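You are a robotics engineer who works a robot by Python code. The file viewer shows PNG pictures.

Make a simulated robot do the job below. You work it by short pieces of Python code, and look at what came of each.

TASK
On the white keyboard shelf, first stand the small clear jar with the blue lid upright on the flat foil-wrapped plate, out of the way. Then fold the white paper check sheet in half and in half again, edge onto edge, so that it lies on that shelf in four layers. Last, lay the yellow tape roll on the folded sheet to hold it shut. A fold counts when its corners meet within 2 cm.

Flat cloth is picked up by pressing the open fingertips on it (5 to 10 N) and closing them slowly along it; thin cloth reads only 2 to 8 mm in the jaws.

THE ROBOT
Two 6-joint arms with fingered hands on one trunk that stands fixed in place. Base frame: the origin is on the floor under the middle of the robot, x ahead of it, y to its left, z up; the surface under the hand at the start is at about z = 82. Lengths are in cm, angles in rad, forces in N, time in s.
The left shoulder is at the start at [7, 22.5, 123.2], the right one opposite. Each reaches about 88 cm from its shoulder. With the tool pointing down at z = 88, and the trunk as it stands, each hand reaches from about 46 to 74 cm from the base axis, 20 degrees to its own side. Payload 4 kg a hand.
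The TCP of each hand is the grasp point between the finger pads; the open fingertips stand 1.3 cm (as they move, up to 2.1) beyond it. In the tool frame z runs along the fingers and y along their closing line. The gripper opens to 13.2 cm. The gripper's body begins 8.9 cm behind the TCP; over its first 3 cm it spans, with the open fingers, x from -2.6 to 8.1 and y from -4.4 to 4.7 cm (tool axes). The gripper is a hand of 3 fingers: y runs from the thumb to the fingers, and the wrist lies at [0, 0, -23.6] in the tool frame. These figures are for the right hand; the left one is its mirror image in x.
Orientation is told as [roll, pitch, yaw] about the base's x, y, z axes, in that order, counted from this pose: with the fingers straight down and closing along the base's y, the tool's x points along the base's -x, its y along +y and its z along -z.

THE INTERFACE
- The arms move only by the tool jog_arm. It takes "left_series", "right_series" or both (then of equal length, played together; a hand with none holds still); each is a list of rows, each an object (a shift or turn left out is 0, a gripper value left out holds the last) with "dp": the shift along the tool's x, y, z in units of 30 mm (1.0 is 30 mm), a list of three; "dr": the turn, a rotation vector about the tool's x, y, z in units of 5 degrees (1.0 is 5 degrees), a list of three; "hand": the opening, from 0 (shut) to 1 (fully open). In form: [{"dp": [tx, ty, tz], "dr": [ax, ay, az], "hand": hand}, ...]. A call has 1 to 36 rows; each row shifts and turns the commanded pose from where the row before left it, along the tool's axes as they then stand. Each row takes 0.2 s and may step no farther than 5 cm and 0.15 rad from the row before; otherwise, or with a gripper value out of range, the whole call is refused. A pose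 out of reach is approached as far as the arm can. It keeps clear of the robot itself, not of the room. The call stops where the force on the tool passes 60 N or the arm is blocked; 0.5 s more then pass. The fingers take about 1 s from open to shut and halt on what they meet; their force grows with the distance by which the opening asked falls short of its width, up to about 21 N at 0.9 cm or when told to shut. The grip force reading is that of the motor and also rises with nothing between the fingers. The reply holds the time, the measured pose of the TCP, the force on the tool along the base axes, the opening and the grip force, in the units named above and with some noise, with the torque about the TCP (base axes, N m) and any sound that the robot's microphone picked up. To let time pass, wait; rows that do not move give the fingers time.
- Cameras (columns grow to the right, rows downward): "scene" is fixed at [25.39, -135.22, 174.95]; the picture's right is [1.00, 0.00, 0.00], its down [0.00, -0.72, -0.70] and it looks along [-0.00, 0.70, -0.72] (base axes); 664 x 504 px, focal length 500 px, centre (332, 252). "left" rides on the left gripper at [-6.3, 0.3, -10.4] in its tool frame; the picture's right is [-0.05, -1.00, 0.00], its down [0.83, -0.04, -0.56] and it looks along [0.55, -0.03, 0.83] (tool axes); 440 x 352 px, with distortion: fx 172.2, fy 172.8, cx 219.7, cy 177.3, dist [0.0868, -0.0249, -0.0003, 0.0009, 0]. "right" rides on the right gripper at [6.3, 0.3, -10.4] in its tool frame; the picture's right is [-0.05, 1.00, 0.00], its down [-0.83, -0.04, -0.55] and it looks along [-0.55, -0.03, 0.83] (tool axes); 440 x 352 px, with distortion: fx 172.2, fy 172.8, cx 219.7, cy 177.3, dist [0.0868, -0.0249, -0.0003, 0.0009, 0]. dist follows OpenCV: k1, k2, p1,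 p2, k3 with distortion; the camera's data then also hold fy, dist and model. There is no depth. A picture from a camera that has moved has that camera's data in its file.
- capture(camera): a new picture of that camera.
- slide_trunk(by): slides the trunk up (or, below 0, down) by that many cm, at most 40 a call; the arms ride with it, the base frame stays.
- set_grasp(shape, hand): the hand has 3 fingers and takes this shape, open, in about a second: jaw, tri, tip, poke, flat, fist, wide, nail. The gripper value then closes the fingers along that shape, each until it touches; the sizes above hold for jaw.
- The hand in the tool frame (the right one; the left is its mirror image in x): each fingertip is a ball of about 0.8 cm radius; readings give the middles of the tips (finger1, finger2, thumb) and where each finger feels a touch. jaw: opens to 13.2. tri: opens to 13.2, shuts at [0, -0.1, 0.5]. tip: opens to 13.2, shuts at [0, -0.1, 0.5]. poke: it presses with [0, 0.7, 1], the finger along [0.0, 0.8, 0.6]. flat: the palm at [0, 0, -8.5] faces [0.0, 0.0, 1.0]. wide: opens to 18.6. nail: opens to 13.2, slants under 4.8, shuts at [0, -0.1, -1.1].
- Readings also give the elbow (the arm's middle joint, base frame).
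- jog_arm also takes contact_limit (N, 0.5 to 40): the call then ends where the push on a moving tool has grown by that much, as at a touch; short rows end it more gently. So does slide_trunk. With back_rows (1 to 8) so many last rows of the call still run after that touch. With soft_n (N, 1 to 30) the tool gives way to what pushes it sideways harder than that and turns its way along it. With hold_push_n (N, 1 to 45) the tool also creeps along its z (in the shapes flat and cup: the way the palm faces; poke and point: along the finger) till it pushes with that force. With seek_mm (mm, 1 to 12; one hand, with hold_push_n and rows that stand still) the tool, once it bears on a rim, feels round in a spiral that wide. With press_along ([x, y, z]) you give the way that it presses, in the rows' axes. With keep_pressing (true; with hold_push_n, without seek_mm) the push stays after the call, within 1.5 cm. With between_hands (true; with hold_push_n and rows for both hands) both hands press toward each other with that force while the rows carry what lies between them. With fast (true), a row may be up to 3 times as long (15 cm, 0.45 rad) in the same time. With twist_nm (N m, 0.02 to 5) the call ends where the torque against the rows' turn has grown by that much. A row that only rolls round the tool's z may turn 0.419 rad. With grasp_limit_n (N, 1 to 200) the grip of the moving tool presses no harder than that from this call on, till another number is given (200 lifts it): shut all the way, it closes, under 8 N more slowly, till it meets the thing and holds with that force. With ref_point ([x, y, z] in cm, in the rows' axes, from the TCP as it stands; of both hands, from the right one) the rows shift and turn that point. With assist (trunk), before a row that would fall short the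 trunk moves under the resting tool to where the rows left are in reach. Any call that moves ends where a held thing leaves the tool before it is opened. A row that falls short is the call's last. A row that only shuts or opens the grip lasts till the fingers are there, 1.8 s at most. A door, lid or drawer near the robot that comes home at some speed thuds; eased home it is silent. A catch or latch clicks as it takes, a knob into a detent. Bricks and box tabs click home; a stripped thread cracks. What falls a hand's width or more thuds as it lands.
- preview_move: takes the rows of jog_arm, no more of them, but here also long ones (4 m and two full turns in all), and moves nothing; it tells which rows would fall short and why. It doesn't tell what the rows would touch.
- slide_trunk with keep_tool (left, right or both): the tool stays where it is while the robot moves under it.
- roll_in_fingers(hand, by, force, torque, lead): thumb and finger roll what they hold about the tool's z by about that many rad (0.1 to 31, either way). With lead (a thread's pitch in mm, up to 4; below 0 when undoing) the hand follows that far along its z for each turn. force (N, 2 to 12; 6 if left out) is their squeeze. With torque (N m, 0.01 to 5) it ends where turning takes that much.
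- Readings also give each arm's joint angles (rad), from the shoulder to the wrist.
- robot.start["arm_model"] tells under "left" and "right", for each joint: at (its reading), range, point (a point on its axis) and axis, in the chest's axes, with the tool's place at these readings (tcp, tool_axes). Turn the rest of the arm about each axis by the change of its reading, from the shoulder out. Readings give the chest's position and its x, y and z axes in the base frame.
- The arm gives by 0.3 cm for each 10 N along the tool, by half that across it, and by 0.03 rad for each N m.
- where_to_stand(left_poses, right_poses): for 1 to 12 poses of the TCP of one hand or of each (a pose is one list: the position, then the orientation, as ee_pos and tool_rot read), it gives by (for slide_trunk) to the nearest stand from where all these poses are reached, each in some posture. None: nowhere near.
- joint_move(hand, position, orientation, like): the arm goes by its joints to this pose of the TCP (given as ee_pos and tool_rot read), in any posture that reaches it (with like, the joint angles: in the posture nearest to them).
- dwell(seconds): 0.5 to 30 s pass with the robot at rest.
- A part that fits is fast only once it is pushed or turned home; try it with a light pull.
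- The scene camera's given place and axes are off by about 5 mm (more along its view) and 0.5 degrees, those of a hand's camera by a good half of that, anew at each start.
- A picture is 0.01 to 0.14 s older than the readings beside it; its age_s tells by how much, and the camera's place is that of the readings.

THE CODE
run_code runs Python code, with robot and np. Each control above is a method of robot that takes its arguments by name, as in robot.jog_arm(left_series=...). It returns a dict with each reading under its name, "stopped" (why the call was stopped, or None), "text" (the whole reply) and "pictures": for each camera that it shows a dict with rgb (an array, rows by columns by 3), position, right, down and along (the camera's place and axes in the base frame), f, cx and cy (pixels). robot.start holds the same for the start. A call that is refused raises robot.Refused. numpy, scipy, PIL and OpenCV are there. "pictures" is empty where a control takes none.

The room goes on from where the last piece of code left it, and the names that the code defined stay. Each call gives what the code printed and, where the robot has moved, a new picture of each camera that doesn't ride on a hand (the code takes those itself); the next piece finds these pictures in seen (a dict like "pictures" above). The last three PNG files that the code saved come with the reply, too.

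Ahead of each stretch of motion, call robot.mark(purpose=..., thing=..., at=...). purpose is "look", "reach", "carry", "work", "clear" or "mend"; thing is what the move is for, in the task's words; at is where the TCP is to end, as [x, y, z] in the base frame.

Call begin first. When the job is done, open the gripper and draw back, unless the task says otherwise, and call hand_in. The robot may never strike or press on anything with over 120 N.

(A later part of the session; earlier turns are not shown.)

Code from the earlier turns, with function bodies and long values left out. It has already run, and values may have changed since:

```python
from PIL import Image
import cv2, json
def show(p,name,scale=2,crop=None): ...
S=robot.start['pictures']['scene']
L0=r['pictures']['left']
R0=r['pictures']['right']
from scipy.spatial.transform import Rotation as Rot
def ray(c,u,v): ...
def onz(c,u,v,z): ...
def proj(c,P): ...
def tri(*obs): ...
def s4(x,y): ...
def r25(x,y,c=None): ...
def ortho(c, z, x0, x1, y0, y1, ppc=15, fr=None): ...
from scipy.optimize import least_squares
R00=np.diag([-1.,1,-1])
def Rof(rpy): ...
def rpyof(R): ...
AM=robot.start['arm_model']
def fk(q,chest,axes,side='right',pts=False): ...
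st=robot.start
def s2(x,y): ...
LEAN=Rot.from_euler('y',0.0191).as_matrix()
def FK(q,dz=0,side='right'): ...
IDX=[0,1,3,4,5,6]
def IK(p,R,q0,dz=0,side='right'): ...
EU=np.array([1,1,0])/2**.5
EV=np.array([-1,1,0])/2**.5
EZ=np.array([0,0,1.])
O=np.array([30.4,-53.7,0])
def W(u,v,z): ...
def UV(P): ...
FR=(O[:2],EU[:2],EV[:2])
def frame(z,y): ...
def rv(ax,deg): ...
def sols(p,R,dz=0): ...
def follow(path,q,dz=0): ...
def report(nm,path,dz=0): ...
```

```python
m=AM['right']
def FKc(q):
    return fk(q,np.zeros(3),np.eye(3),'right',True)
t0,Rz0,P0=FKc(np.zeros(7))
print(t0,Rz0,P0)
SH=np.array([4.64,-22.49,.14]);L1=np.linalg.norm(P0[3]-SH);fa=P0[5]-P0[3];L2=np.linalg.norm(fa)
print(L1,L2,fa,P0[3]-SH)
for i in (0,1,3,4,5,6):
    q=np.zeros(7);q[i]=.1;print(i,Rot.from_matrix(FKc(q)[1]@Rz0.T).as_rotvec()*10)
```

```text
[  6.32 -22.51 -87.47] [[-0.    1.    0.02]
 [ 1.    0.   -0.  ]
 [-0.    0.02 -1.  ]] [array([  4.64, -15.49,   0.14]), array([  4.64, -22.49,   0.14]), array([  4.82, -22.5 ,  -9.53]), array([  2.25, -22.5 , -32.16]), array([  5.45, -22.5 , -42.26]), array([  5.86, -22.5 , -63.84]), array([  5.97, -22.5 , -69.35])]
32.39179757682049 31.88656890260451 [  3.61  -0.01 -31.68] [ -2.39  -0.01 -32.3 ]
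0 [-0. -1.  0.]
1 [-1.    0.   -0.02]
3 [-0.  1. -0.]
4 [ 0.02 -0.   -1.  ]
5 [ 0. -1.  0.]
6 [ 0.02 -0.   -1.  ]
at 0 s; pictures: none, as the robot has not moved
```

```python
A2=np.array([-1,0,-.019]);A2/=np.linalg.norm(A2);A5=np.array([.019,0,-1]);A5/=np.linalg.norm(A5)
Ee=P0[3]-SH;Ee[1]=0;fa[1]=0
Bw=np.stack([np.cross([0,-1,0],A5),[0,-1,0],A5],1)
CH=LEAN@np.array(st['chest axes']).T
RG=np.array(m['range'])[IDX]
def RV(a,t): return Rot.from_rotvec(np.array(a,float)*t).as_matrix()
def AIK(p,R,br=1,dz=0):
    # returns 6 joints, margin to limits (negative: outside), elbow
    c=LEAN@(np.array(st['chest position'])+[0,0,dz])
    w=CH.T@(np.array(p)-23.63*R[:,2]-c)-SH;d=np.linalg.norm(w)
    off=np.arctan2(fa[0],-fa[2])-np.arctan2(Ee[0],-Ee[2])
    cs=(d*d-L1**2-L2**2)/(2*L1*L2);mg=[]
    if cs>1: mg.append(-(d-L1-L2)/10)
    q4=np.arccos(np.clip(cs,-1,1))+off
    w0=Ee+RV([0,1,0],q4)@fa
    s=w[1]/np.cross(A2,w0)[1]
    if abs(s)>1: mg.append(1-abs(s))
    q2=np.arcsin(np.clip(s,-1,1));w1=RV(A2,q2)@w0
    q1=np.arctan2(w[0],-w[2])-np.arctan2(w1[0],-w1[2]);q1=(q1+2.2)%(2*np.pi)-2.2
    Rs=RV([0,-1,0],q1)@RV(A2,q2)
    M=Bw.T@(Rs@RV([0,1,0],q4)).T@CH.T@R@Rz0.T@Bw
    a,b,g=Rot.from_matrix(M).as_euler('ZYZ')
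    if br<0: a,b,g=a+np.pi,-b,g+np.pi
    wr=lambda x:(x+np.pi)%(2*np.pi)-np.pi
    q=np.array([q1,q2,q4,wr(a),b,wr(g)])
    mg+=list(q-RG[:,0])+list(RG[:,1]-q)
    return q,min(mg),CH@(SH+Rs@Ee)+c
print(AIK(st['right_ee_pos'],Rof(st['right_tool_rot'])))
def rep(nm,path,dz=0,full=False,brs=(1,-1)):
    for br in brs:
        o=[AIK(p,R,br,dz) for p,R in path];Q=np.array([x[0] for x in o]);mg=np.array([x[1] for x in o])
        jump=np.abs(np.diff(Q,axis=0)).max() if len(Q)>1 else 0
        print(nm,'br',br,'dz',dz,Q[0],'->',Q[-1],'margin %.2f@%d jump %.1f elbz %.0f'%(mg.min(),mg.argmin(),jump,max(x[2][2] for x in o)))
        if full: print(np.c_[Q,mg])
for sg in (1,-1):
    pa=[(W(15-13*np.cos(t),2,83+11*np.sin(t)),rv(EU,15)@rv(EV,np.degrees(t))@frame(-EV,sg*EZ)) for t in np.linspace(0,np.pi,19)]
    rep('a%d'%sg,pa)
    pb=[(W(22,-6.5+9*np.cos(t),83+8*np.sin(t)),rv(EU,20+np.degrees(t)*110/180)@frame(-EV,sg*EZ)) for t in np.linspace(0,np.pi,19)]
    rep('b%d'%sg,pb)
    pb=[(W(8,-6.5+9*np.cos(t),83+8*np.sin(t)),rv(EU,20+np.degrees(t)*110/180)@frame(-EV,sg*EZ)) for t in np.linspace(0,np.pi,19)]
    rep('b8 %d'%sg,pb)
    pc=[(W(15-13*np.cos(t),-10,83.5+11*np.sin(t)),rv(EV,np.degrees(t)/4)@frame(-EZ,sg*EU)) for t in np.linspace(0,np.pi,19)]
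    rep('c%d'%sg,pc,5)
    pc=[(W(15+13*np.cos(t),-10,83.5+11*np.sin(t)),rv(EV,-np.degrees(t)/4)@frame(-EZ,sg*EU)) for t in np.linspace(0,np.pi,19)]
    rep('c rev %d'%sg,pc,5)
```

```text
(array([3.02, 1.52, 1.95, 1.58, 1.5 , 1.95]), np.float64(-0.057916644782783244), array([ 12.56, -54.69, 124.16]))
a1 br 1 dz 0 [1.33 0.74 2.13 0.01 2.05 0.19] -> [ 1.59 -0.26  1.92  0.99  1.5  -2.84] margin -0.08@7 jump 0.3 elbz 128
a1 br -1 dz 0 [ 1.33  0.74  2.13 -3.13 -2.05 -2.96] -> [ 1.59 -0.26  1.92 -2.15 -1.5   0.3 ] margin -0.27@0 jump 6.2 elbz 128
b1 br 1 dz 0 [ 1.59 -0.09  2.09  0.81  1.57  0.39] -> [ 1.34  0.62  0.19 -2.91  1.88 -3.03] margin -0.83@18 jump 6.1 elbz 139
b1 br -1 dz 0 [ 1.59 -0.09  2.09 -2.33 -1.57 -2.75] -> [ 1.34  0.62  0.19  0.23 -1.88  0.12] margin -0.83@18 jump 6.0 elbz 139
b8 1 br 1 dz 0 [1.45 0.54 2.21 0.23 1.94 0.24] -> [ 1.3   0.83  0.19 -2.99  1.89  3.03] margin -0.68@18 jump 6.2 elbz 132
b8 1 br -1 dz 0 [ 1.45  0.54  2.21 -2.91 -1.94 -2.9 ] -> [ 1.3   0.83  0.19  0.15 -1.89 -0.11] margin -0.68@18 jump 6.1 elbz 132
c1 br 1 dz 5 [2.22 1.27 1.47 2.   0.67 2.19] -> [1.25 0.1  0.19 2.59 1.59 2.4 ] margin -0.19@18 jump 0.4 elbz 140
c1 br -1 dz 5 [ 2.22  1.27  1.47 -1.14 -0.67 -0.95] -> [ 1.25  0.1   0.19 -0.55 -1.59 -0.75] margin -0.19@18 jump 0.4 elbz 140
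c rev 1 br 1 dz 5 [1.84 0.42 1.25 2.95 0.56 2.11] -> [ 1.63  1.24  1.02 -2.39  1.1   0.58] margin -0.12@12 jump 5.8 elbz 139
c rev 1 br -1 dz 5 [ 1.84  0.42  1.25 -0.2  -0.56 -1.03] -> [ 1.63  1.24  1.02  0.75 -1.1  -2.56] margin -0.12@12 jump 0.5 elbz 139
a-1 br 1 dz 0 [ 1.33  0.74  2.13  0.01  2.05 -2.96] -> [ 1.59 -0.26  1.92  0.99  1.5   0.3 ] margin -0.08@7 jump 6.0 elbz 128
a-1 br -1 dz 0 [ 1.33  0.74  2.13 -3.13 -2.05  0.19] -> [ 1.59 -0.26  1.92 -2.15 -1.5  -2.84] margin -0.27@0 jump 6.2 elbz 128
b-1 br 1 dz 0 [ 1.59 -0.09  2.09  0.81  1.57 -2.75] -> [ 1.34  0.62  0.19 -2.91  1.88  0.12] margin -0.83@18 jump 6.1 elbz 139
b-1 br -1 dz 0 [ 1.59 -0.09  2.09 -2.33 -1.57  0.39] -> [ 1.34  0.62  0.19  0.23 -1.88 -3.03] margin -0.83@18 jump 0.4 elbz 139
b8 -1 br 1 dz 0 [ 1.45  0.54  2.21  0.23  1.94 -2.9 ] -> [ 1.3   0.83  0.19 -2.99  1.89 -0.11] margin -0.68@18 jump 6.0 elbz 132
b8 -1 br -1 dz 0 [ 1.45  0.54  2.21 -2.91 -1.94  0.24] -> [ 1.3   0.83  0.19  0.15 -1.89  3.03] margin -0.68@18 jump 6.2 elbz 132
c-1 br 1 dz 5 [ 2.22  1.27  1.47  2.    0.67 -0.95] -> [ 1.25  0.1   0.19  2.59  1.59 -0.75] margin -0.19@18 jump 0.4 elbz 140
c-1 br -1 dz 5 [ 2.22  1.27  1.47 -1.14 -0.67  2.19] -> [ 1.25  0.1   0.19 -0.55 -1.59  2.4 ] margin -0.19@18 jump 0.4 elbz 140
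c rev -1 br 1 dz 5 [ 1.84  0.42  1.25  2.94  0.56 -1.03] -> [ 1.63  1.24  1.02 -2.39  1.1  -2.56] margin -0.12@12 jump 5.8 elbz 139
c rev -1 br -1 dz 5 [ 1.84  0.42  1.25 -0.2  -0.56  2.11] -> [ 1.63  1.24  1.02  0.75 -1.1   0.58] margin -0.12@12 jump 0.5 elbz 139
at 0 s; pictures: none, as the robot has not moved
```

```python
def tilt(az,th,sg=1):
    a=np.radians(az);d=np.array([np.cos(a),np.sin(a),0]);t=np.radians(th)
    return frame(d*np.sin(t)-EZ*np.cos(t),sg*np.cross(EZ,d))
for th in (15,20,25,30):
  for az in (-20,-35,-50,-70):
    o=[AIK(np.array(p),tilt(az,th),1,0) for p in ([51,-43.6,86],[70.5,-25,87.5],[70.5,-25,92])]
    print(th,az,[ (x[0][3:],round(x[1],2)) for x in o],o[2][2],np.array([70.5,-25,87.5])-23.6*tilt(az,th)[:,2])
def overlay(c,curves,name,scale,crop):
    im=np.array(Image.fromarray(c['rgb']).crop(crop).resize((int((crop[2]-crop[0])*scale),int((crop[3]-crop[1])*scale)),Image.LANCZOS))
    for P in curves:
        q=(proj(c,P)-crop[:2]+.5)*scale-.5
        cv2.polylines(im,[np.round(q*8).astype(np.int32)],False,(255,0,0),1,cv2.LINE_AA,3)
    Image.fromarray(im).save(name)
def circ(x,y,z,r): t=np.linspace(0,2*np.pi,50);return np.c_[x+r*np.cos(t),y+r*np.sin(t),z+0*t]
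cs=[circ(51,-43.6,89.5,2.45),circ(51,-43.6,88,2.45),circ(51,-43.6,82,2.9),circ(63.8,-38.4,84.6,5.2),circ(63.8,-38.4,82,5.2),np.array([[65.7,-5.8,75],[65.7,-5.8,140]])]
overlay(R0,cs,'r1.png',7,(180,160,320,290));overlay(S,cs,'s.png',5,(380,80,560,300))
overlay(L0,cs,'l.png',4,(260,40,440,200))
```

```text
15 -20 [(array([1.51, 0.4 , 2.75]), np.float64(0.25)), (array([2.96, 0.52, 2.06]), np.float64(-0.1)), (array([2.97, 0.57, 2.04]), np.float64(-0.11))] [ 39.65 -22.78 134.49] [ 64.76 -22.91 110.3 ]
15 -35 [(array([1.5 , 0.43, 3.09]), np.float64(-0.09)), (array([2.88, 0.59, 2.41]), np.float64(-0.01)), (array([2.9 , 0.64, 2.38]), np.float64(-0.04))] [ 39.89 -21.81 133.83] [ 65.5 -21.5 110.3]
15 -50 [(array([ 1.58,  0.46, -2.94]), np.float64(0.06)), (array([2.83, 0.69, 2.71]), np.float64(0.03)), (array([2.86, 0.74, 2.68]), np.float64(0.01))] [ 40.22 -21.08 132.77] [ 66.57 -20.32 110.3 ]
15 -70 [(array([ 1.77,  0.5 , -2.71]), np.float64(0.29)), (array([2.83, 0.86, 3.05]), np.float64(-0.05)), (array([2.85, 0.9 , 3.03]), np.float64(-0.03))] [ 40.77 -20.53 130.69] [ 68.41 -19.26 110.3 ]
20 -20 [(array([1.15, 0.42, 3.07]), np.float64(-0.07)), (array([2.82, 0.38, 2.21]), np.float64(0.04)), (array([2.86, 0.43, 2.17]), np.float64(0.0))] [ 39.23 -22.3  135.56] [ 62.92 -22.24 109.68]
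20 -35 [(array([ 1.16,  0.46, -2.87]), np.float64(0.13)), (array([2.71, 0.48, 2.58]), np.float64(0.15)), (array([2.76, 0.53, 2.54]), np.float64(0.1))] [ 39.51 -20.96 134.76] [ 63.89 -20.37 109.68]
20 -50 [(array([ 1.29,  0.49, -2.64]), np.float64(0.36)), (array([2.69, 0.62, 2.87]), np.float64(0.13)), (array([2.73, 0.66, 2.83]), np.float64(0.14))] [ 39.92 -19.99 133.47] [ 65.31 -18.82 109.68]
20 -70 [(array([ 1.57,  0.52, -2.48]), np.float64(0.53)), (array([ 2.71,  0.84, -3.12]), np.float64(-0.11)), (array([2.74, 0.88, 3.14]), np.float64(-0.14))] [ 40.63 -19.36 130.89] [ 67.74 -17.42 109.68]
25 -20 [(array([ 0.83,  0.48, -2.96]), np.float64(0.04)), (array([2.53, 0.26, 2.5 ]), np.float64(0.33)), (array([2.64, 0.3 , 2.39]), np.float64(0.22))] [ 38.9  -21.77 136.29] [ 61.13 -21.59 108.89]
25 -35 [(array([ 0.88,  0.53, -2.6 ]), np.float64(0.4)), (array([2.47, 0.4 , 2.84]), np.float64(0.16)), (array([2.56, 0.44, 2.75]), np.float64(0.25))] [ 39.21 -20.05 135.37] [ 62.33 -19.28 108.89]
25 -50 [(array([ 1.05,  0.55, -2.38]), np.float64(0.56)), (array([2.51, 0.57, 3.06]), np.float64(-0.06)), (array([2.57, 0.6 , 3.  ]), np.float64(0.01))] [ 39.67 -18.87 133.87] [ 64.09 -17.36 108.89]
25 -70 [(array([ 1.41,  0.57, -2.27]), np.float64(0.65)), (array([ 2.6 ,  0.84, -3.  ]), np.float64(0.0)), (array([ 2.63,  0.86, -3.03]), np.float64(-0.03))] [ 40.5  -18.2  130.84] [ 67.09 -15.63 108.89]
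30 -20 [(array([ 0.58,  0.55, -2.76]), np.float64(0.24)), (array([1.93, 0.19, 3.12]), np.float64(-0.11)), (array([2.19, 0.21, 2.86]), np.float64(0.14))] [ 38.69 -21.19 136.71] [ 59.41 -20.96 107.94]
30 -35 [(array([ 0.66,  0.62, -2.39]), np.float64(0.48)), (array([ 2.15,  0.35, -3.1 ]), np.float64(-0.09)), (array([2.28, 0.38, 3.05]), np.float64(-0.05))] [ 38.98 -19.09 135.68] [ 60.83 -18.23 107.94]
30 -50 [(array([ 0.87,  0.63, -2.17]), np.float64(0.52)), (array([ 2.32,  0.55, -3.01]), np.float64(-0.01)), (array([ 2.4 ,  0.57, -3.09]), np.float64(-0.09))] [ 39.46 -17.73 134.01] [ 62.92 -15.96 107.94]
30 -70 [(array([ 1.29,  0.62, -2.09]), np.float64(0.62)), (array([ 2.48,  0.85, -2.88]), np.float64(0.12)), (array([ 2.52,  0.87, -2.92]), np.float64(0.08))] [ 40.4  -17.08 130.56] [ 66.46 -13.91 107.94]
at 0 s; pictures: r1.png, s.png, l.png
```

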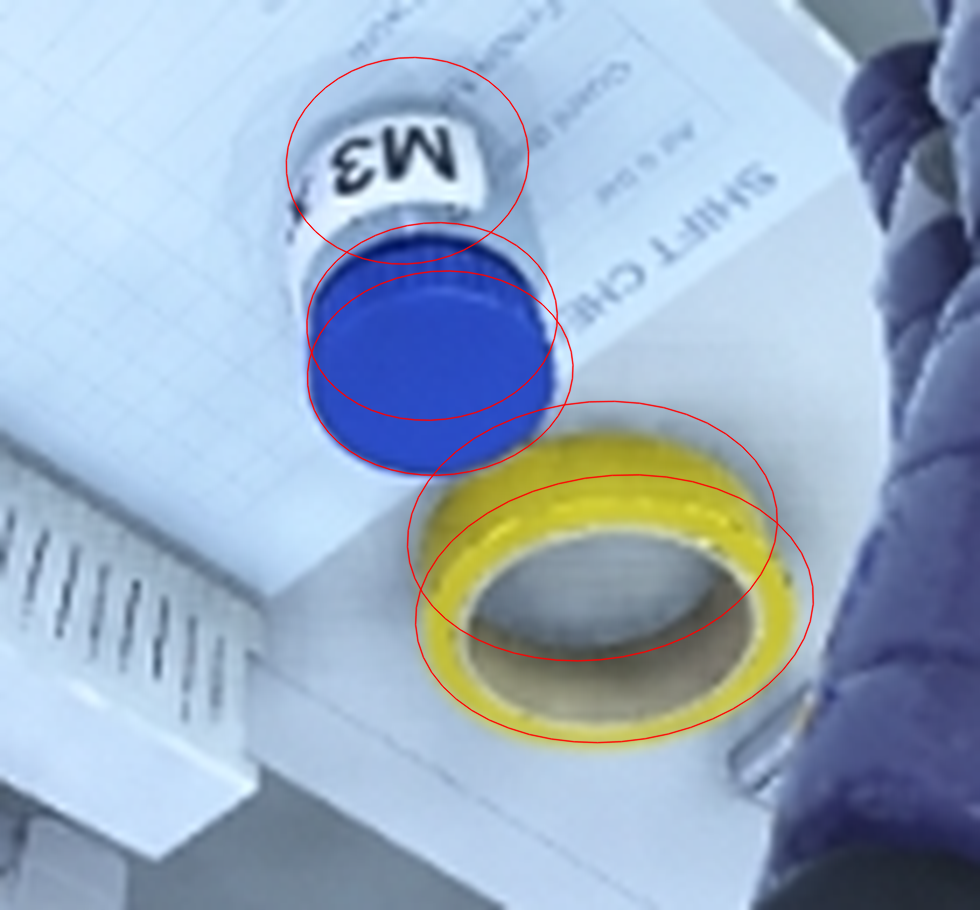

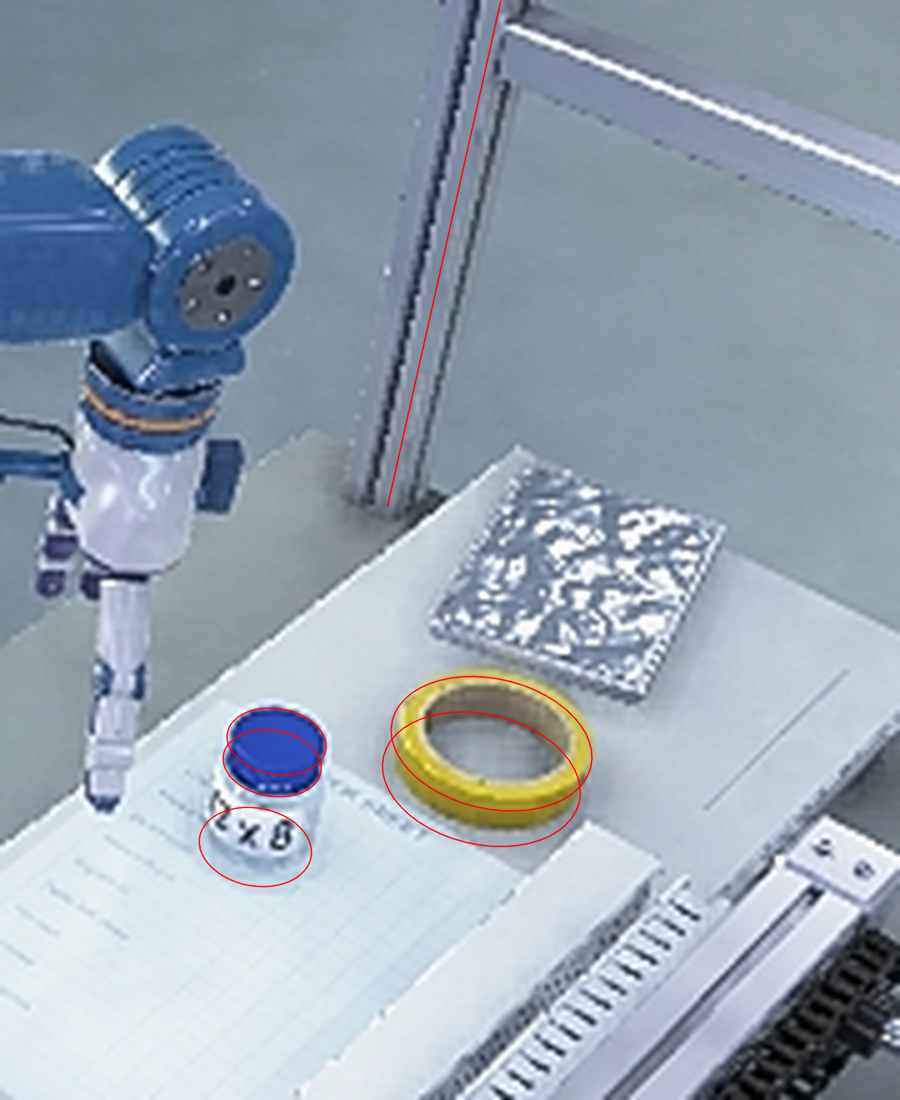

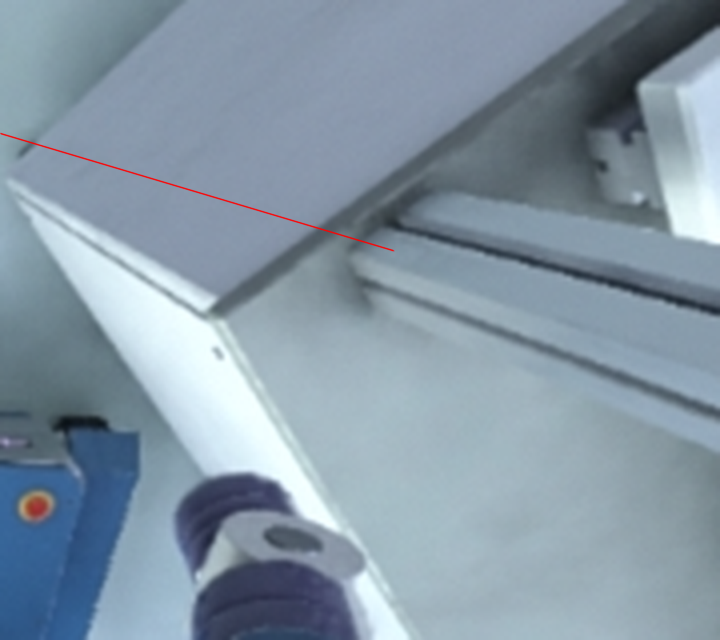

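```python
from scipy.spatial.transform import Slerp
from scipy.interpolate import PchipInterpolator
LAST=dict(robot.start)
def upd(r):
    global LAST
    if 'right_ee_pos' in r: LAST=r
    return r
def pose(): return np.array(LAST['right_ee_pos'],float),Rof(LAST['right_tool_rot'])
def DZ(): return LAST['chest position'][2]-st['chest position'][2]
def plan(wps,step=2.5,ang=.11,n=None,ease=True,start=None):
    # smooth path through waypoints (p,R[,hand]); gives list of (p,R,hand)
    p0,R0_=start or pose()
    Ps=[p0]+[np.array(w[0],float) for w in wps];Rs=[R0_]+[w[1] for w in wps]
    hs=[HAND[0]]
    for w in wps: hs.append(w[2] if len(w)>2 else hs[-1])
    s=[0]
    for i in range(len(wps)):
        s.append(s[-1]+max(np.linalg.norm(Ps[i+1]-Ps[i])/step,np.linalg.norm(Rot.from_matrix(Rs[i+1]@Rs[i].T).as_rotvec())/ang,1e-3))
    s=np.array(s);N=n or max(1,int(np.ceil(s[-1]*(1.25 if ease else 1))))
    t=np.arange(1,N+1)/N
    if ease:
        a=.2;t=np.where(t<a,t*t/(2*a),np.where(t>1-a,1-a-(1-t)**2/(2*a),t-a/2))/(1-a)
    t=np.clip(t*s[-1],0,s[-1])
    P=PchipInterpolator(s,np.array(Ps))(t);Rm=Slerp(s,Rot.from_matrix(np.array(Rs)))(t).as_matrix()
    return [(P[i],Rm[i],float(np.interp(t[i],s,hs))) for i in range(N)]
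HAND=[1.0]
def torows(path,start=None):
    p,R=start or pose();rows=[]
    for q,Q,h in path:
        rows.append(dict(dp=(R.T@(q-p)/3).tolist(),dr=(np.degrees(Rot.from_matrix(R.T@Q).as_rotvec())/5).tolist(),hand=float(np.clip(h,0,1))));p,R=q,Q
    return rows
def brief(r):
    p=np.array(r['right_ee_pos'])
    print('t',r['time'],'stop',r['stopped'],'p',p,'uvz',UV(p),'rot',r['right_tool_rot'],'F',r['right_force'],'w',r['right_gripper_width'],'gf',r['right_grasp_force'],'q',r['right_joint angles'],'chest z',r['chest position'][2])
def chk(path,full=False): rep('path',[(p,R) for p,R,h in path],DZ(),full,(1 if LAST['right_joint angles'][5]>0 else -1,))
def run(path,**kw):
    r=upd(robot.jog_arm(right_series=torows(path),**kw));HAND[0]=path[-1][2];brief(r);return r
def prev(path):
    r=robot.preview_move(right_series=torows(path));print(r['text'][:900])
def cap(name='right'):
    return robot.capture(camera=name)['pictures'][name]
RJ=tilt(-5,23);PJ=np.array([51.2,-43.6,85.6])
path=plan([(PJ-8*RJ[:,2],RJ,.75)])
print(len(path));chk(path,True);prev(path)
p2=plan([(PJ,RJ),(PJ+[0,0,5],RJ),([68,-27,91.5],tilt(-26,23)),([70.5,-25,87.5],tilt(-28,23))],start=path[-1][:2]);chk(p2,True)
```

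```text
6
path br 1 dz 0.0 [3.05 1.57 1.97 1.53 1.5  1.97] -> [2.89 1.57 2.12 1.15 1.03 2.33] margin -0.09@5 jump 0.1 elbz 123
[[ 3.05  1.57  1.97  1.53  1.5   1.97 -0.08]
 [ 3.03  1.57  2.    1.48  1.4   2.04 -0.06]
 [ 3.    1.57  2.04  1.4   1.29  2.11 -0.06]
 [ 2.96  1.57  2.08  1.31  1.18  2.19 -0.08]
 [ 2.91  1.57  2.11  1.2   1.07  2.28 -0.09]
 [ 2.89  1.57  2.12  1.15  1.03  2.33 -0.09]]
every row is in reach
right fingertips at the last pose, as now bent (base frame): [[47.7, -35.9, 92.3], [49.9, -36.1, 93.3], [47.4, -50.9, 92.8]]
path br 1 dz 0.0 [2.87 1.57 2.1  1.14 1.01 2.32] -> [ 1.97 -0.04  1.29  2.6   0.36  2.58] margin -0.09@11 jump 0.3 elbz 140
[[ 2.87  1.57  2.1   1.14  1.01  2.32 -0.07]
 [ 2.83  1.57  2.07  1.13  0.96  2.31 -0.02]
 [ 2.58  1.26  2.02  1.16  0.63  2.5   0.39]
 [ 2.42  1.08  1.96  1.11  0.44  2.67  0.33]
 [ 2.35  1.01  1.93  1.07  0.37  2.77  0.23]
 [ 2.41  1.05  1.94  1.14  0.42  2.67  0.33]
 [ 2.57  1.15  1.99  1.26  0.57  2.48  0.4 ]
 [ 2.58  1.13  1.99  1.27  0.58  2.52  0.39]
 [ 2.52  1.    1.99  1.26  0.5   2.67  0.33]
 [ 2.45  0.84  1.97  1.27  0.41  2.84  0.16]
 [ 2.39  0.66  1.94  1.3   0.33  3.    0.  ]
 [ 2.34  0.49  1.89  1.4   0.26  3.09 -0.09]
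 [ 2.29  0.35  1.82  1.62  0.22  3.04 -0.04]
 [ 2.24  0.22  1.74  1.94  0.2   2.87  0.14]
 [ 2.2   0.13  1.64  2.25  0.23  2.68  0.32]
 [ 2.16  0.05  1.55  2.45  0.27  2.58  0.41]
 [ 2.13  0.01  1.47  2.56  0.32  2.54  0.3 ]
 [ 2.07 -0.02  1.4   2.59  0.34  2.55  0.27]
 [ 2.02 -0.03  1.34  2.6   0.35  2.56  0.26]
 [ 1.99 -0.04  1.3   2.6   0.36  2.57  0.26]
 [ 1.97 -0.04  1.29  2.6   0.36  2.58  0.26]]
at 0 s; pictures: scene
```

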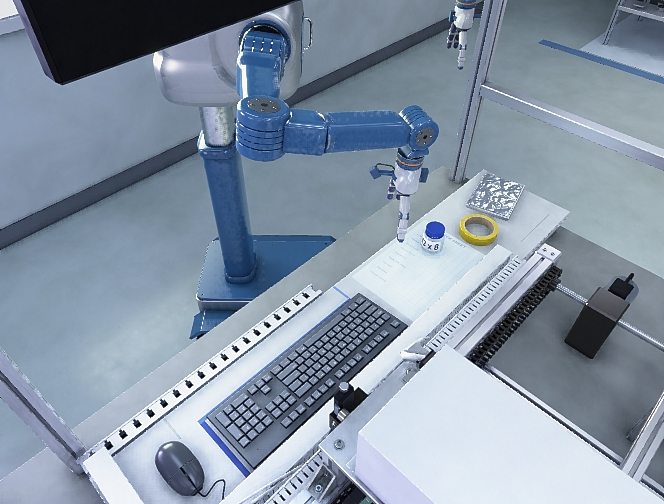

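```python
def chk(path,full=False,dz=None):
    br=1 if LAST['right_joint angles'][5]>0 else -1
    o=[AIK(p,R,br,DZ() if dz is None else dz) for p,R,h in path]
    T=np.array([np.r_[x[0],x[1],UV(x[2])] for x in o])
    if full: print(T)
    i=T[:,9].argmax()
    print('rows',len(path),'margin %.2f@%d'%(T[:,6].min(),T[:,6].argmin()),'top elbow uvz',T[i,7:],'end q',T[-1,:6])
RJ=tilt(-15,20);PJ=np.array([51.2,-43.6,85.6])
path=plan([(PJ-7*RJ[:,2],RJ,.75)])
chk(path,True)
p2=plan([(PJ,RJ),(PJ+[.5,0,3.5],RJ),([61,-41,90],tilt(-15,20)),([69,-31,90.2],tilt(-30,20)),([71,-25,89.5],tilt(-35,20)),([71,-25,87],tilt(-35,20))],start=path[-1][:2]);chk(p2,True)
```

```text
[[  3.05   1.57   1.96   1.53   1.51   1.98  -0.08 -13.49  12.03 122.69]
 [  3.02   1.57   1.99   1.48   1.41   2.07  -0.06 -13.49  12.04 122.61]
 [  2.97   1.53   2.02   1.43   1.28   2.18   0.   -13.32  11.9  123.69]
 [  2.85   1.4    2.05   1.4    1.06   2.33   0.12 -12.05  11.26 127.32]
 [  2.74   1.29   2.07   1.31   0.87   2.53   0.22 -10.13  10.52 130.1 ]
 [  2.7    1.24   2.08   1.26   0.8    2.63   0.27  -9.07  10.16 131.18]]
rows 6 margin -0.08@0 top elbow uvz [ -9.07  10.16 131.18] end q [2.7  1.24 2.08 1.26 0.8  2.63]
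[[  2.66   1.2    2.07   1.26   0.75   2.66   0.31  -8.15   9.84 131.87]
 [  2.56   1.11   2.03   1.24   0.64   2.73   0.27  -5.66   9.01 133.17]
 [  2.44   1.01   1.99   1.2    0.52   2.83   0.17  -2.45   8.03 133.97]
 [  2.35   0.93   1.94   1.16   0.43   2.92   0.08   0.31   7.32 134.13]
 [  2.31   0.89   1.91   1.17   0.39   2.95   0.05   1.67   7.07 134.24]
 [  2.42   0.94   1.94   1.3    0.47   2.78   0.22  -0.5    7.92 135.16]
 [  2.43   0.89   1.92   1.38   0.45   2.74   0.26   0.59   8.02 136.  ]
 [  2.37   0.77   1.85   1.54   0.37   2.68   0.32   4.61   7.92 137.16]
 [  2.3    0.64   1.75   1.81   0.3    2.52   0.48   8.98   8.08 137.6 ]
 [  2.24   0.54   1.66   2.1    0.27   2.32   0.68  12.43   8.41 137.41]
 [  2.2    0.45   1.59   2.27   0.28   2.26   0.59  15.22   8.93 137.14]
 [  2.16   0.37   1.53   2.4    0.3    2.26   0.46  18.06   9.72 136.79]
 [  2.13   0.28   1.48   2.51   0.32   2.28   0.35  20.76  10.71 136.31]
 [  2.1    0.2    1.42   2.59   0.36   2.33   0.27  23.21  11.82 135.72]
 [  2.07   0.13   1.36   2.65   0.4    2.38   0.22  25.34  12.96 135.05]
 [  2.04   0.06   1.3    2.69   0.44   2.44   0.17  27.28  14.18 134.31]
 [  2.01  -0.01   1.24   2.74   0.49   2.5    0.13  29.22  15.55 133.33]
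 [  1.98  -0.04   1.2    2.74   0.52   2.55   0.12  30.07  16.12 132.61]
 [  1.96  -0.04   1.19   2.73   0.51   2.56   0.13  30.24  15.96 131.83]
 [  1.93  -0.04   1.17   2.72   0.5    2.57   0.14  30.4   15.79 130.97]
 [  1.92  -0.04   1.16   2.72   0.49   2.57   0.14  30.45  15.73 130.67]]
rows 21 margin 0.05@4 top elbow uvz [  8.98   8.08 137.6 ] end q [ 1.92 -0.04  1.16  2.72  0.49  2.57]
at 0 s; pictures: none, as the robot has not moved
```

```python
robot.mark(purpose='reach',thing='small clear jar with the blue lid',at=PJ.tolist())
r=run(path);print(r['text']);print(path[-1][0],rpyof(RJ))
R1=cap()
overlay(R1,cs[:5],'r1.png',2.6,(0,0,440,352))
```

```text
t 1.7 stop None p [ 48.96 -42.91  92.52] uvz [20.75 -5.49 92.52] rot [0.001, -0.354, -0.268] F [0.1, 1.0, 0.0] w 10.42 gf 2.5 q [2.716, 1.246, 0.0, 2.082, 1.26, 0.819, 2.627] chest z 123.12
time: 1.7
left_ee_pos: [65.88, 22.51, 103.98]
left_tool_rot: [0.001, 0.003, -0.002]
left_force: [0.0, 0.5, 0.0]
left_moment: [0.03, -0.01, -0.02]
left_gripper_width: 13.22
left_grasp_force: 0.1
left_shape: jaw
left_fingertips: [[-1.16, 7.42, 0.53], [1.18, 7.47, 0.56], [0.04, -7.56, 0.45]]
left_joint angles: [2.248, 0.0, 0.0, 1.161, 0.0, -1.072, 1.571]
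left_elbow: [34.05, 22.64, 141.1]
right_ee_pos: [48.96, -42.91, 92.52]
right_tool_rot: [0.001, -0.354, -0.268]
right_force: [0.1, 1.0, 0.0]
right_moment: [-0.01, -0.02, 0.0]
right_gripper_width: 10.42
right_grasp_force: 2.5
right_shape: jaw
right_fingertips: [[1.24, 5.79, 0.59], [-1.18, 5.78, 0.64], [0.05, -6.01, 0.54]]
right_joint angles: [2.716, 1.246, 0.0, 2.082, 1.26, 0.819, 2.627]
right_elbow: [14.08, -53.08, 131.22]
right joints allow a turn about the tool's z of: [0.349, -5.585]
trunk travel left (down, up): [-76.5, 7.5]
chest position: [2.37, 0.01, 123.12]
chest axes: [[0.9998, 0.0004, -0.0192], [-0.0003, 1.0, 0.0001], [0.0192, -0.0001, 0.9998]]
[ 48.89 -42.98  92.18] [ 0.   -0.35 -0.26]
at 2 s; pictures: scene, r1.png
```

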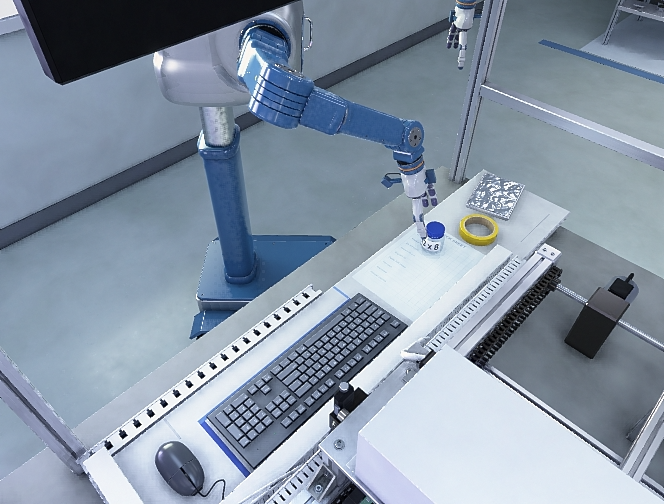

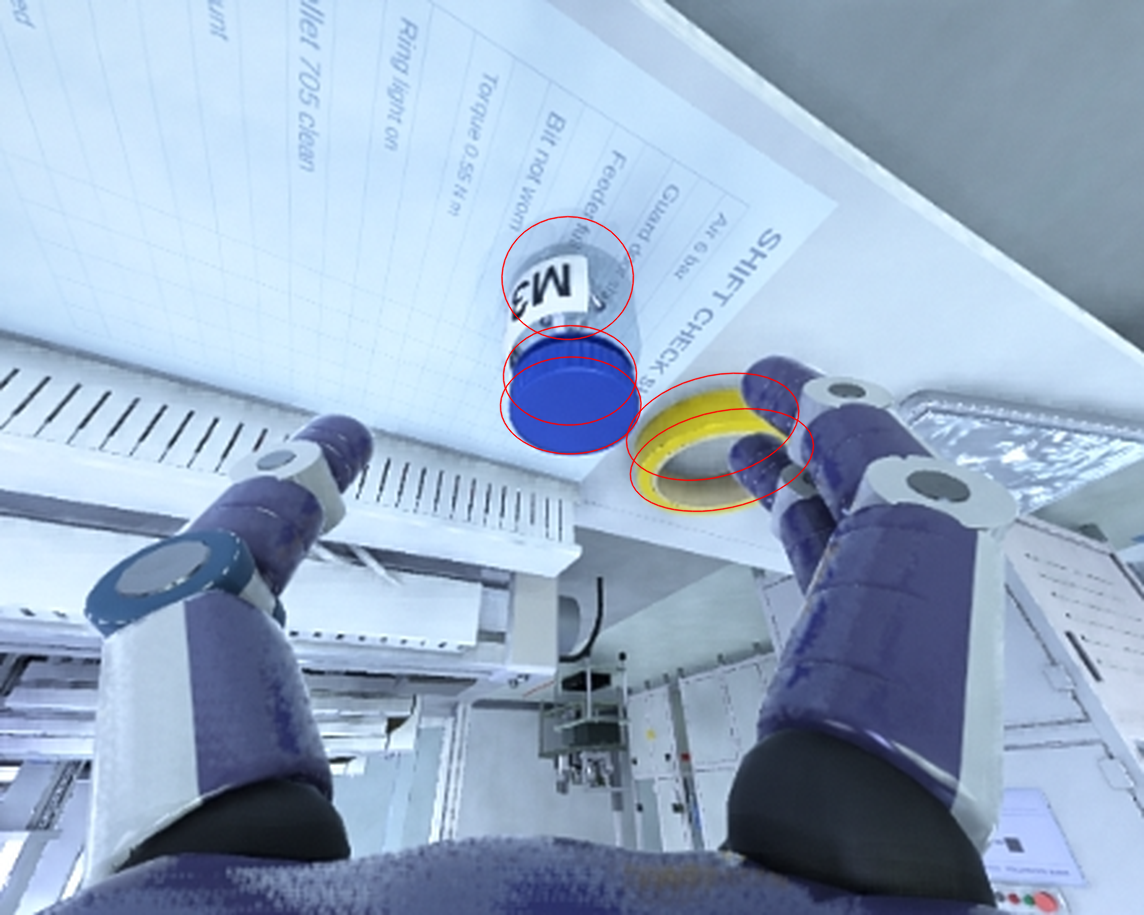

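```python
def r26(x,y,c): return (c,(x+.5)/2.6-.5,(y+.5)/2.6-.5)
def hp(im):
    g=im.astype(np.float32).mean(2);return cv2.GaussianBlur(g,(0,0),1.5)-cv2.GaussianBlur(g,(0,0),6)
for z in np.arange(81.4,83.5,.2):
    a=hp(ortho(R0,z,6,19,-9,-1,20,FR))[30:,40:];b=hp(ortho(R1,z,6,19,-9,-1,20,FR))[30:,40:]
    print(round(z,1),round(np.corrcoef(a.ravel(),b.ravel())[0,1],2),np.round(cv2.phaseCorrelate(a.copy(),b.copy())[0],1))
print('C',tri(r25(545,612),r26(580,482,R1)))
print('B',tri(s4(421,320),r26(837,206,R1)))
print('lid',tri(r25(604,534),r26(574,412,R1),s4(462,350)))
print('plate',tri(s4(583,262),r26(915,398,R1)))
Image.fromarray(ortho(R1,82.3,0,60,-28,6,18,FR)).save('o2.png')
show(R1,'r1.png',8,(175,70,265,185))
```

```text
81.4 0.02 [-0.3  1.1]
81.6 0.07 [-1.6  1.7]
81.8 0.14 [-0.5  1.4]
82.0 0.19 [-0.1  1. ]
82.2 0.22 [0.8 0.8]
82.4 0.21 [1.1 0.2]
82.6 0.15 [ 1.5 -0.1]
82.8 0.08 [ 1.8 -0.3]
83.0 0.02 [0.6 0.3]
83.2 -0.02 [ 2.2 -3.6]
83.4 -0.04 [1.4 4.1]
C (array([ 65.96, -47.72,  82.08]), [0.15, 0.15])
B (array([ 50.77, -33.21,  82.88]), [0.04, 0.04])
lid (array([ 51.04, -43.57,  89.54]), [0.17, 0.09, 0.11])
plate (array([ 62.63, -28.05,  83.47]), [0.14, 0.14])
at 2 s; pictures: o2.png, r1.png
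```

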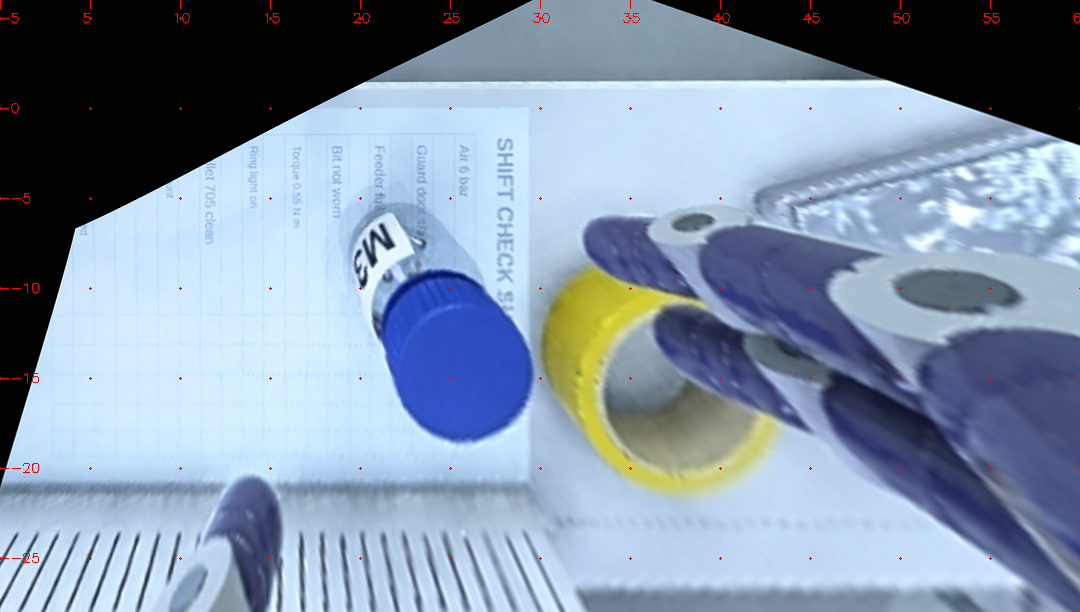

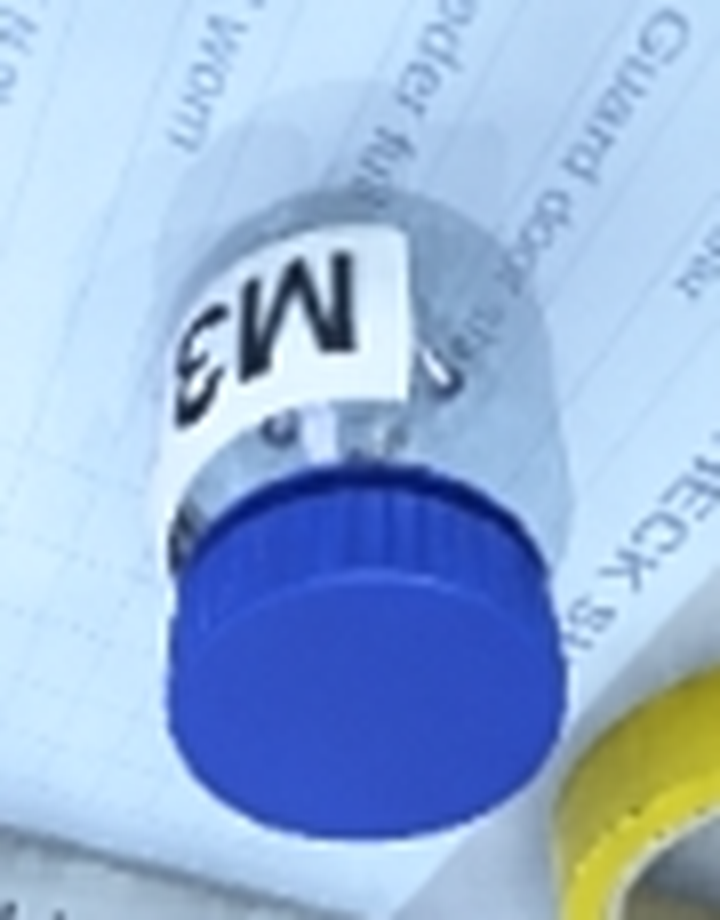

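```python
PJ=np.array([51.0,-43.62,85.7])
robot.mark(purpose='reach',thing='small clear jar with the blue lid',at=PJ.tolist())
path=plan([(PJ,RJ,.6)],step=1.8)
path+=[(PJ,RJ,.3),(PJ,RJ,0.)]
r=run(path,grasp_limit_n=12);print(r['text'])
R2=cap();show(R2,'r1.png',2)
```

```text
t 5.2 stop None p [ 50.78 -43.65  85.71] uvz [21.52 -7.3  85.71] rot [0.007, -0.36, -0.262] F [-0.9, -0.4, 0.4] w 4.79 gf 12.5 q [2.339, 0.935, 0.0, 1.932, 1.124, 0.414, 2.951] chest z 123.13
time: 5.2
left_ee_pos: [65.87, 22.51, 103.99]
left_tool_rot: [0.001, 0.003, -0.002]
left_force: [0.0, -1.1, -0.6]
left_mean force: [0.09, 0.08, -0.22]
left_moment: [-0.01, -0.01, 0.01]
left_gripper_width: 13.22
left_grasp_force: 0.0
left_shape: jaw
left_fingertips: [[-1.16, 7.42, 0.53], [1.18, 7.47, 0.56], [0.04, -7.56, 0.45]]
left_joint angles: [2.248, 0.0, 0.0, 1.161, 0.0, -1.072, 1.571]
left_elbow: [34.05, 22.64, 141.1]
right_ee_pos: [50.78, -43.65, 85.71]
right_tool_rot: [0.007, -0.36, -0.262]
right_force: [-0.9, -0.4, 0.4]
right_mean force: [-0.08, -0.17, -0.15]
right_moment: [0.0, 0.03, 0.03]
right_gripper_width: 4.79
right_grasp_force: 12.5
right_shape: jaw
right_fingertips: [[1.16, 2.99, 0.53], [-1.13, 3.03, 0.5], [0.0, -3.43, 0.4]]
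right_touch: [[1.03, 2.39, 0.6], [-1.07, 2.58, 0.48], [-0.17, -2.83, 0.48]]
right_joint angles: [2.339, 0.935, 0.0, 1.932, 1.124, 0.414, 2.951]
right_elbow: [23.04, -48.33, 134.48]
right joints allow a turn about the tool's z of: [0.0, -5.934]
trunk travel left (down, up): [-76.5, 7.5]
chest position: [2.37, 0.01, 123.13]
chest axes: [[0.9998, 0.0003, -0.0192], [-0.0003, 1.0, 0.0001], [0.0192, -0.0001, 0.9998]]
at 5 s; pictures: scene, r1.png
```

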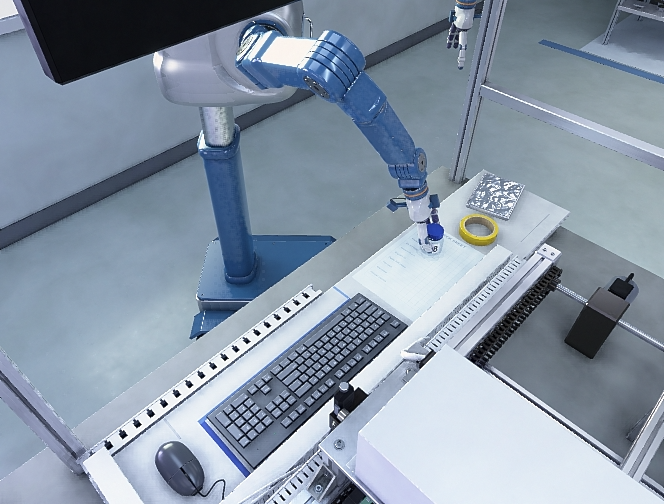

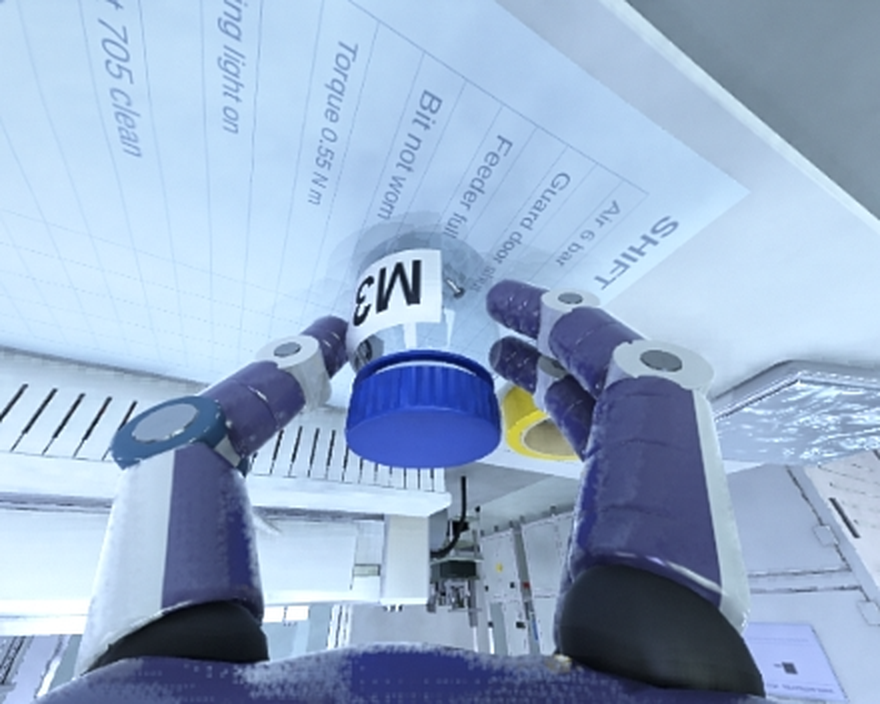

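```python
p,R=pose()
Rp=rv(EZ,-20)@R
robot.mark(purpose='carry',thing='small clear jar with the blue lid',at=[71.3,-24.8,87.0])
path=plan([(p+[.8,0,3.2],R),([61,-41,90],R),([69,-31,90.2],rv(EZ,-15)@R),([71.3,-24.8,88.8],Rp)],step=2.2)
chk(path)
r=run(path)
R3=cap();show(R3,'r1.png',2.5);show(cap('scene'),'s.png',5,(400,100,600,290))
```

```text
rows 19 margin 0.07@0 top elbow uvz [ 10.05   8.13 137.53] end q [ 1.96 -0.05  1.19  2.73  0.5   2.57]
t 9.3 stop None p [ 71.33 -24.84  88.81] uvz [49.35 -8.53 88.81] rot [0.008, -0.361, -0.606] F [-0.7, -0.2, -2.0] w 4.76 gf 12.3 q [1.965, -0.047, 0.0, 1.192, 2.731, 0.494, 2.559] chest z 123.13
at 9 s; pictures: scene, r1.png, s.png
```

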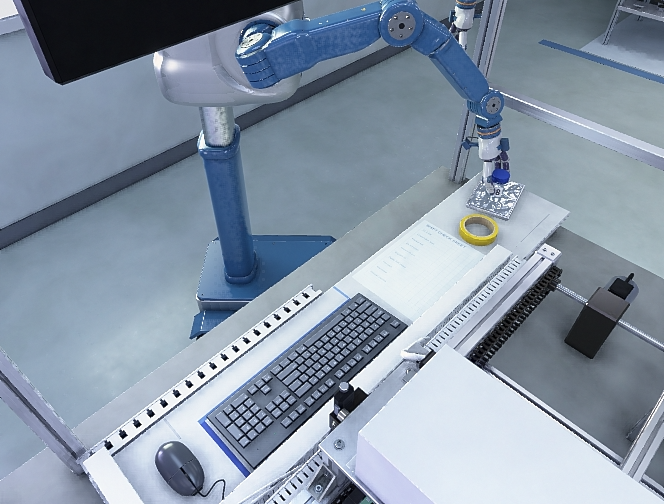

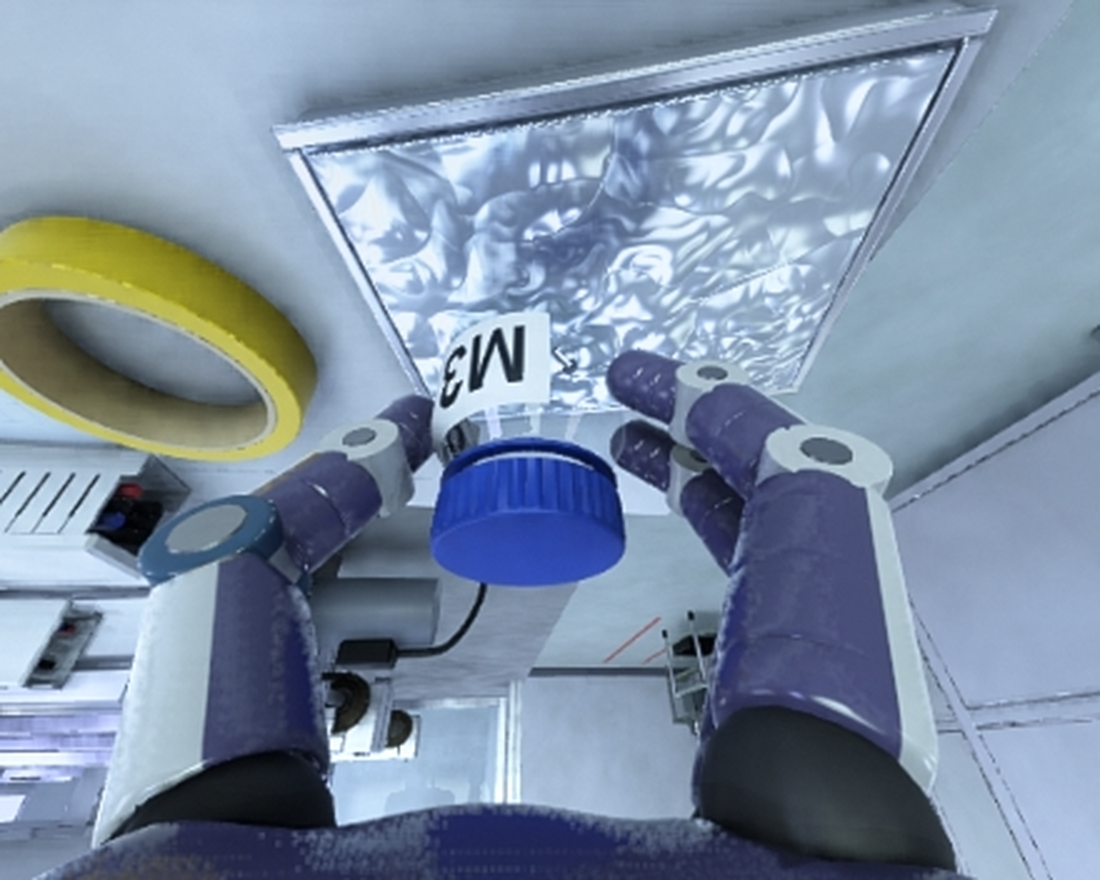

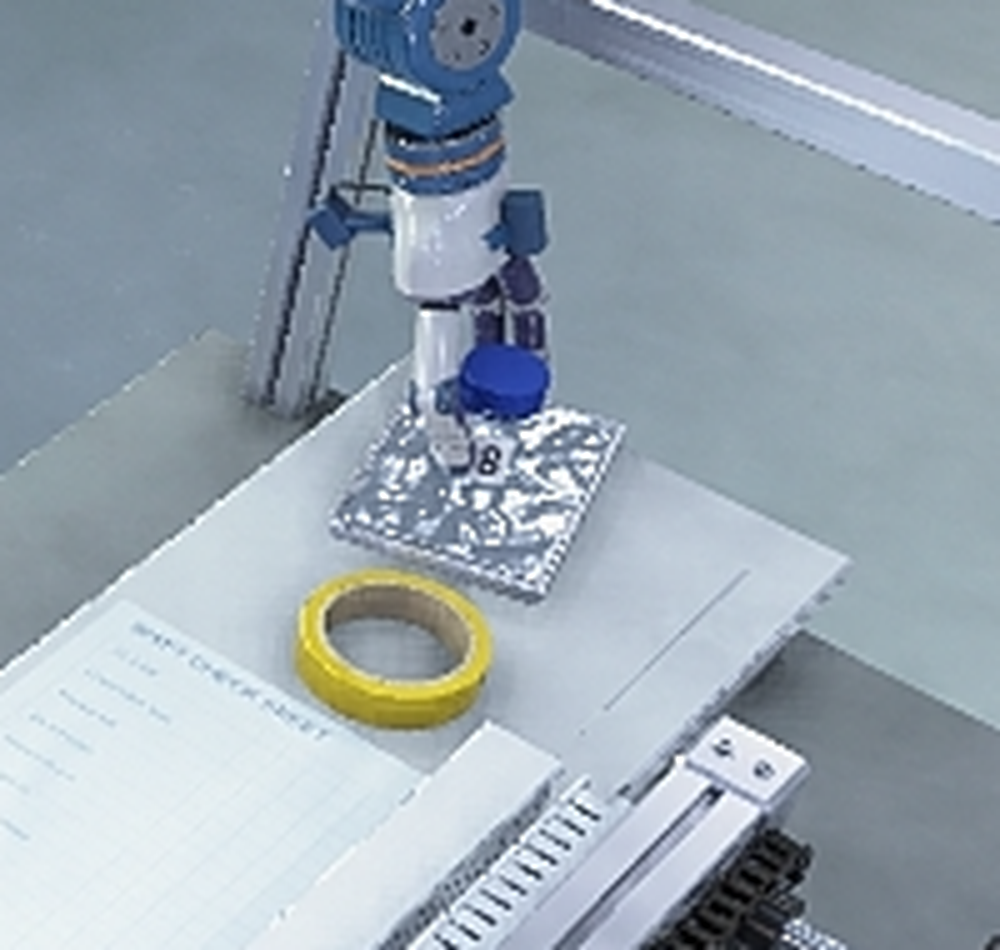

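```python
p,R=pose()
path=[(p+[0,0,-.3*i],R,0.) for i in range(1,10)]
r=run(path,contact_limit=3)
print(r.get('right_touch'))
```

```text
t 11.7 stop stopped in row 9 (right hand): the force on the tool changed by as much as was asked; the commanded pose now lies on the row's line, as far along as the tool got p [ 71.37 -24.71  86.81] uvz [49.47 -8.47 86.81] rot [0.01, -0.361, -0.606] F [-0.5, 0.0, 0.6] w 4.76 gf 11.7 q [1.915, -0.049, 0.0, 1.161, 2.712, 0.478, 2.58] chest z 123.12
[[1.02, 2.42, 0.53], [-1.0, 2.58, 0.5], [-0.06, -2.76, 0.46]]
at 12 s; pictures: scene
```

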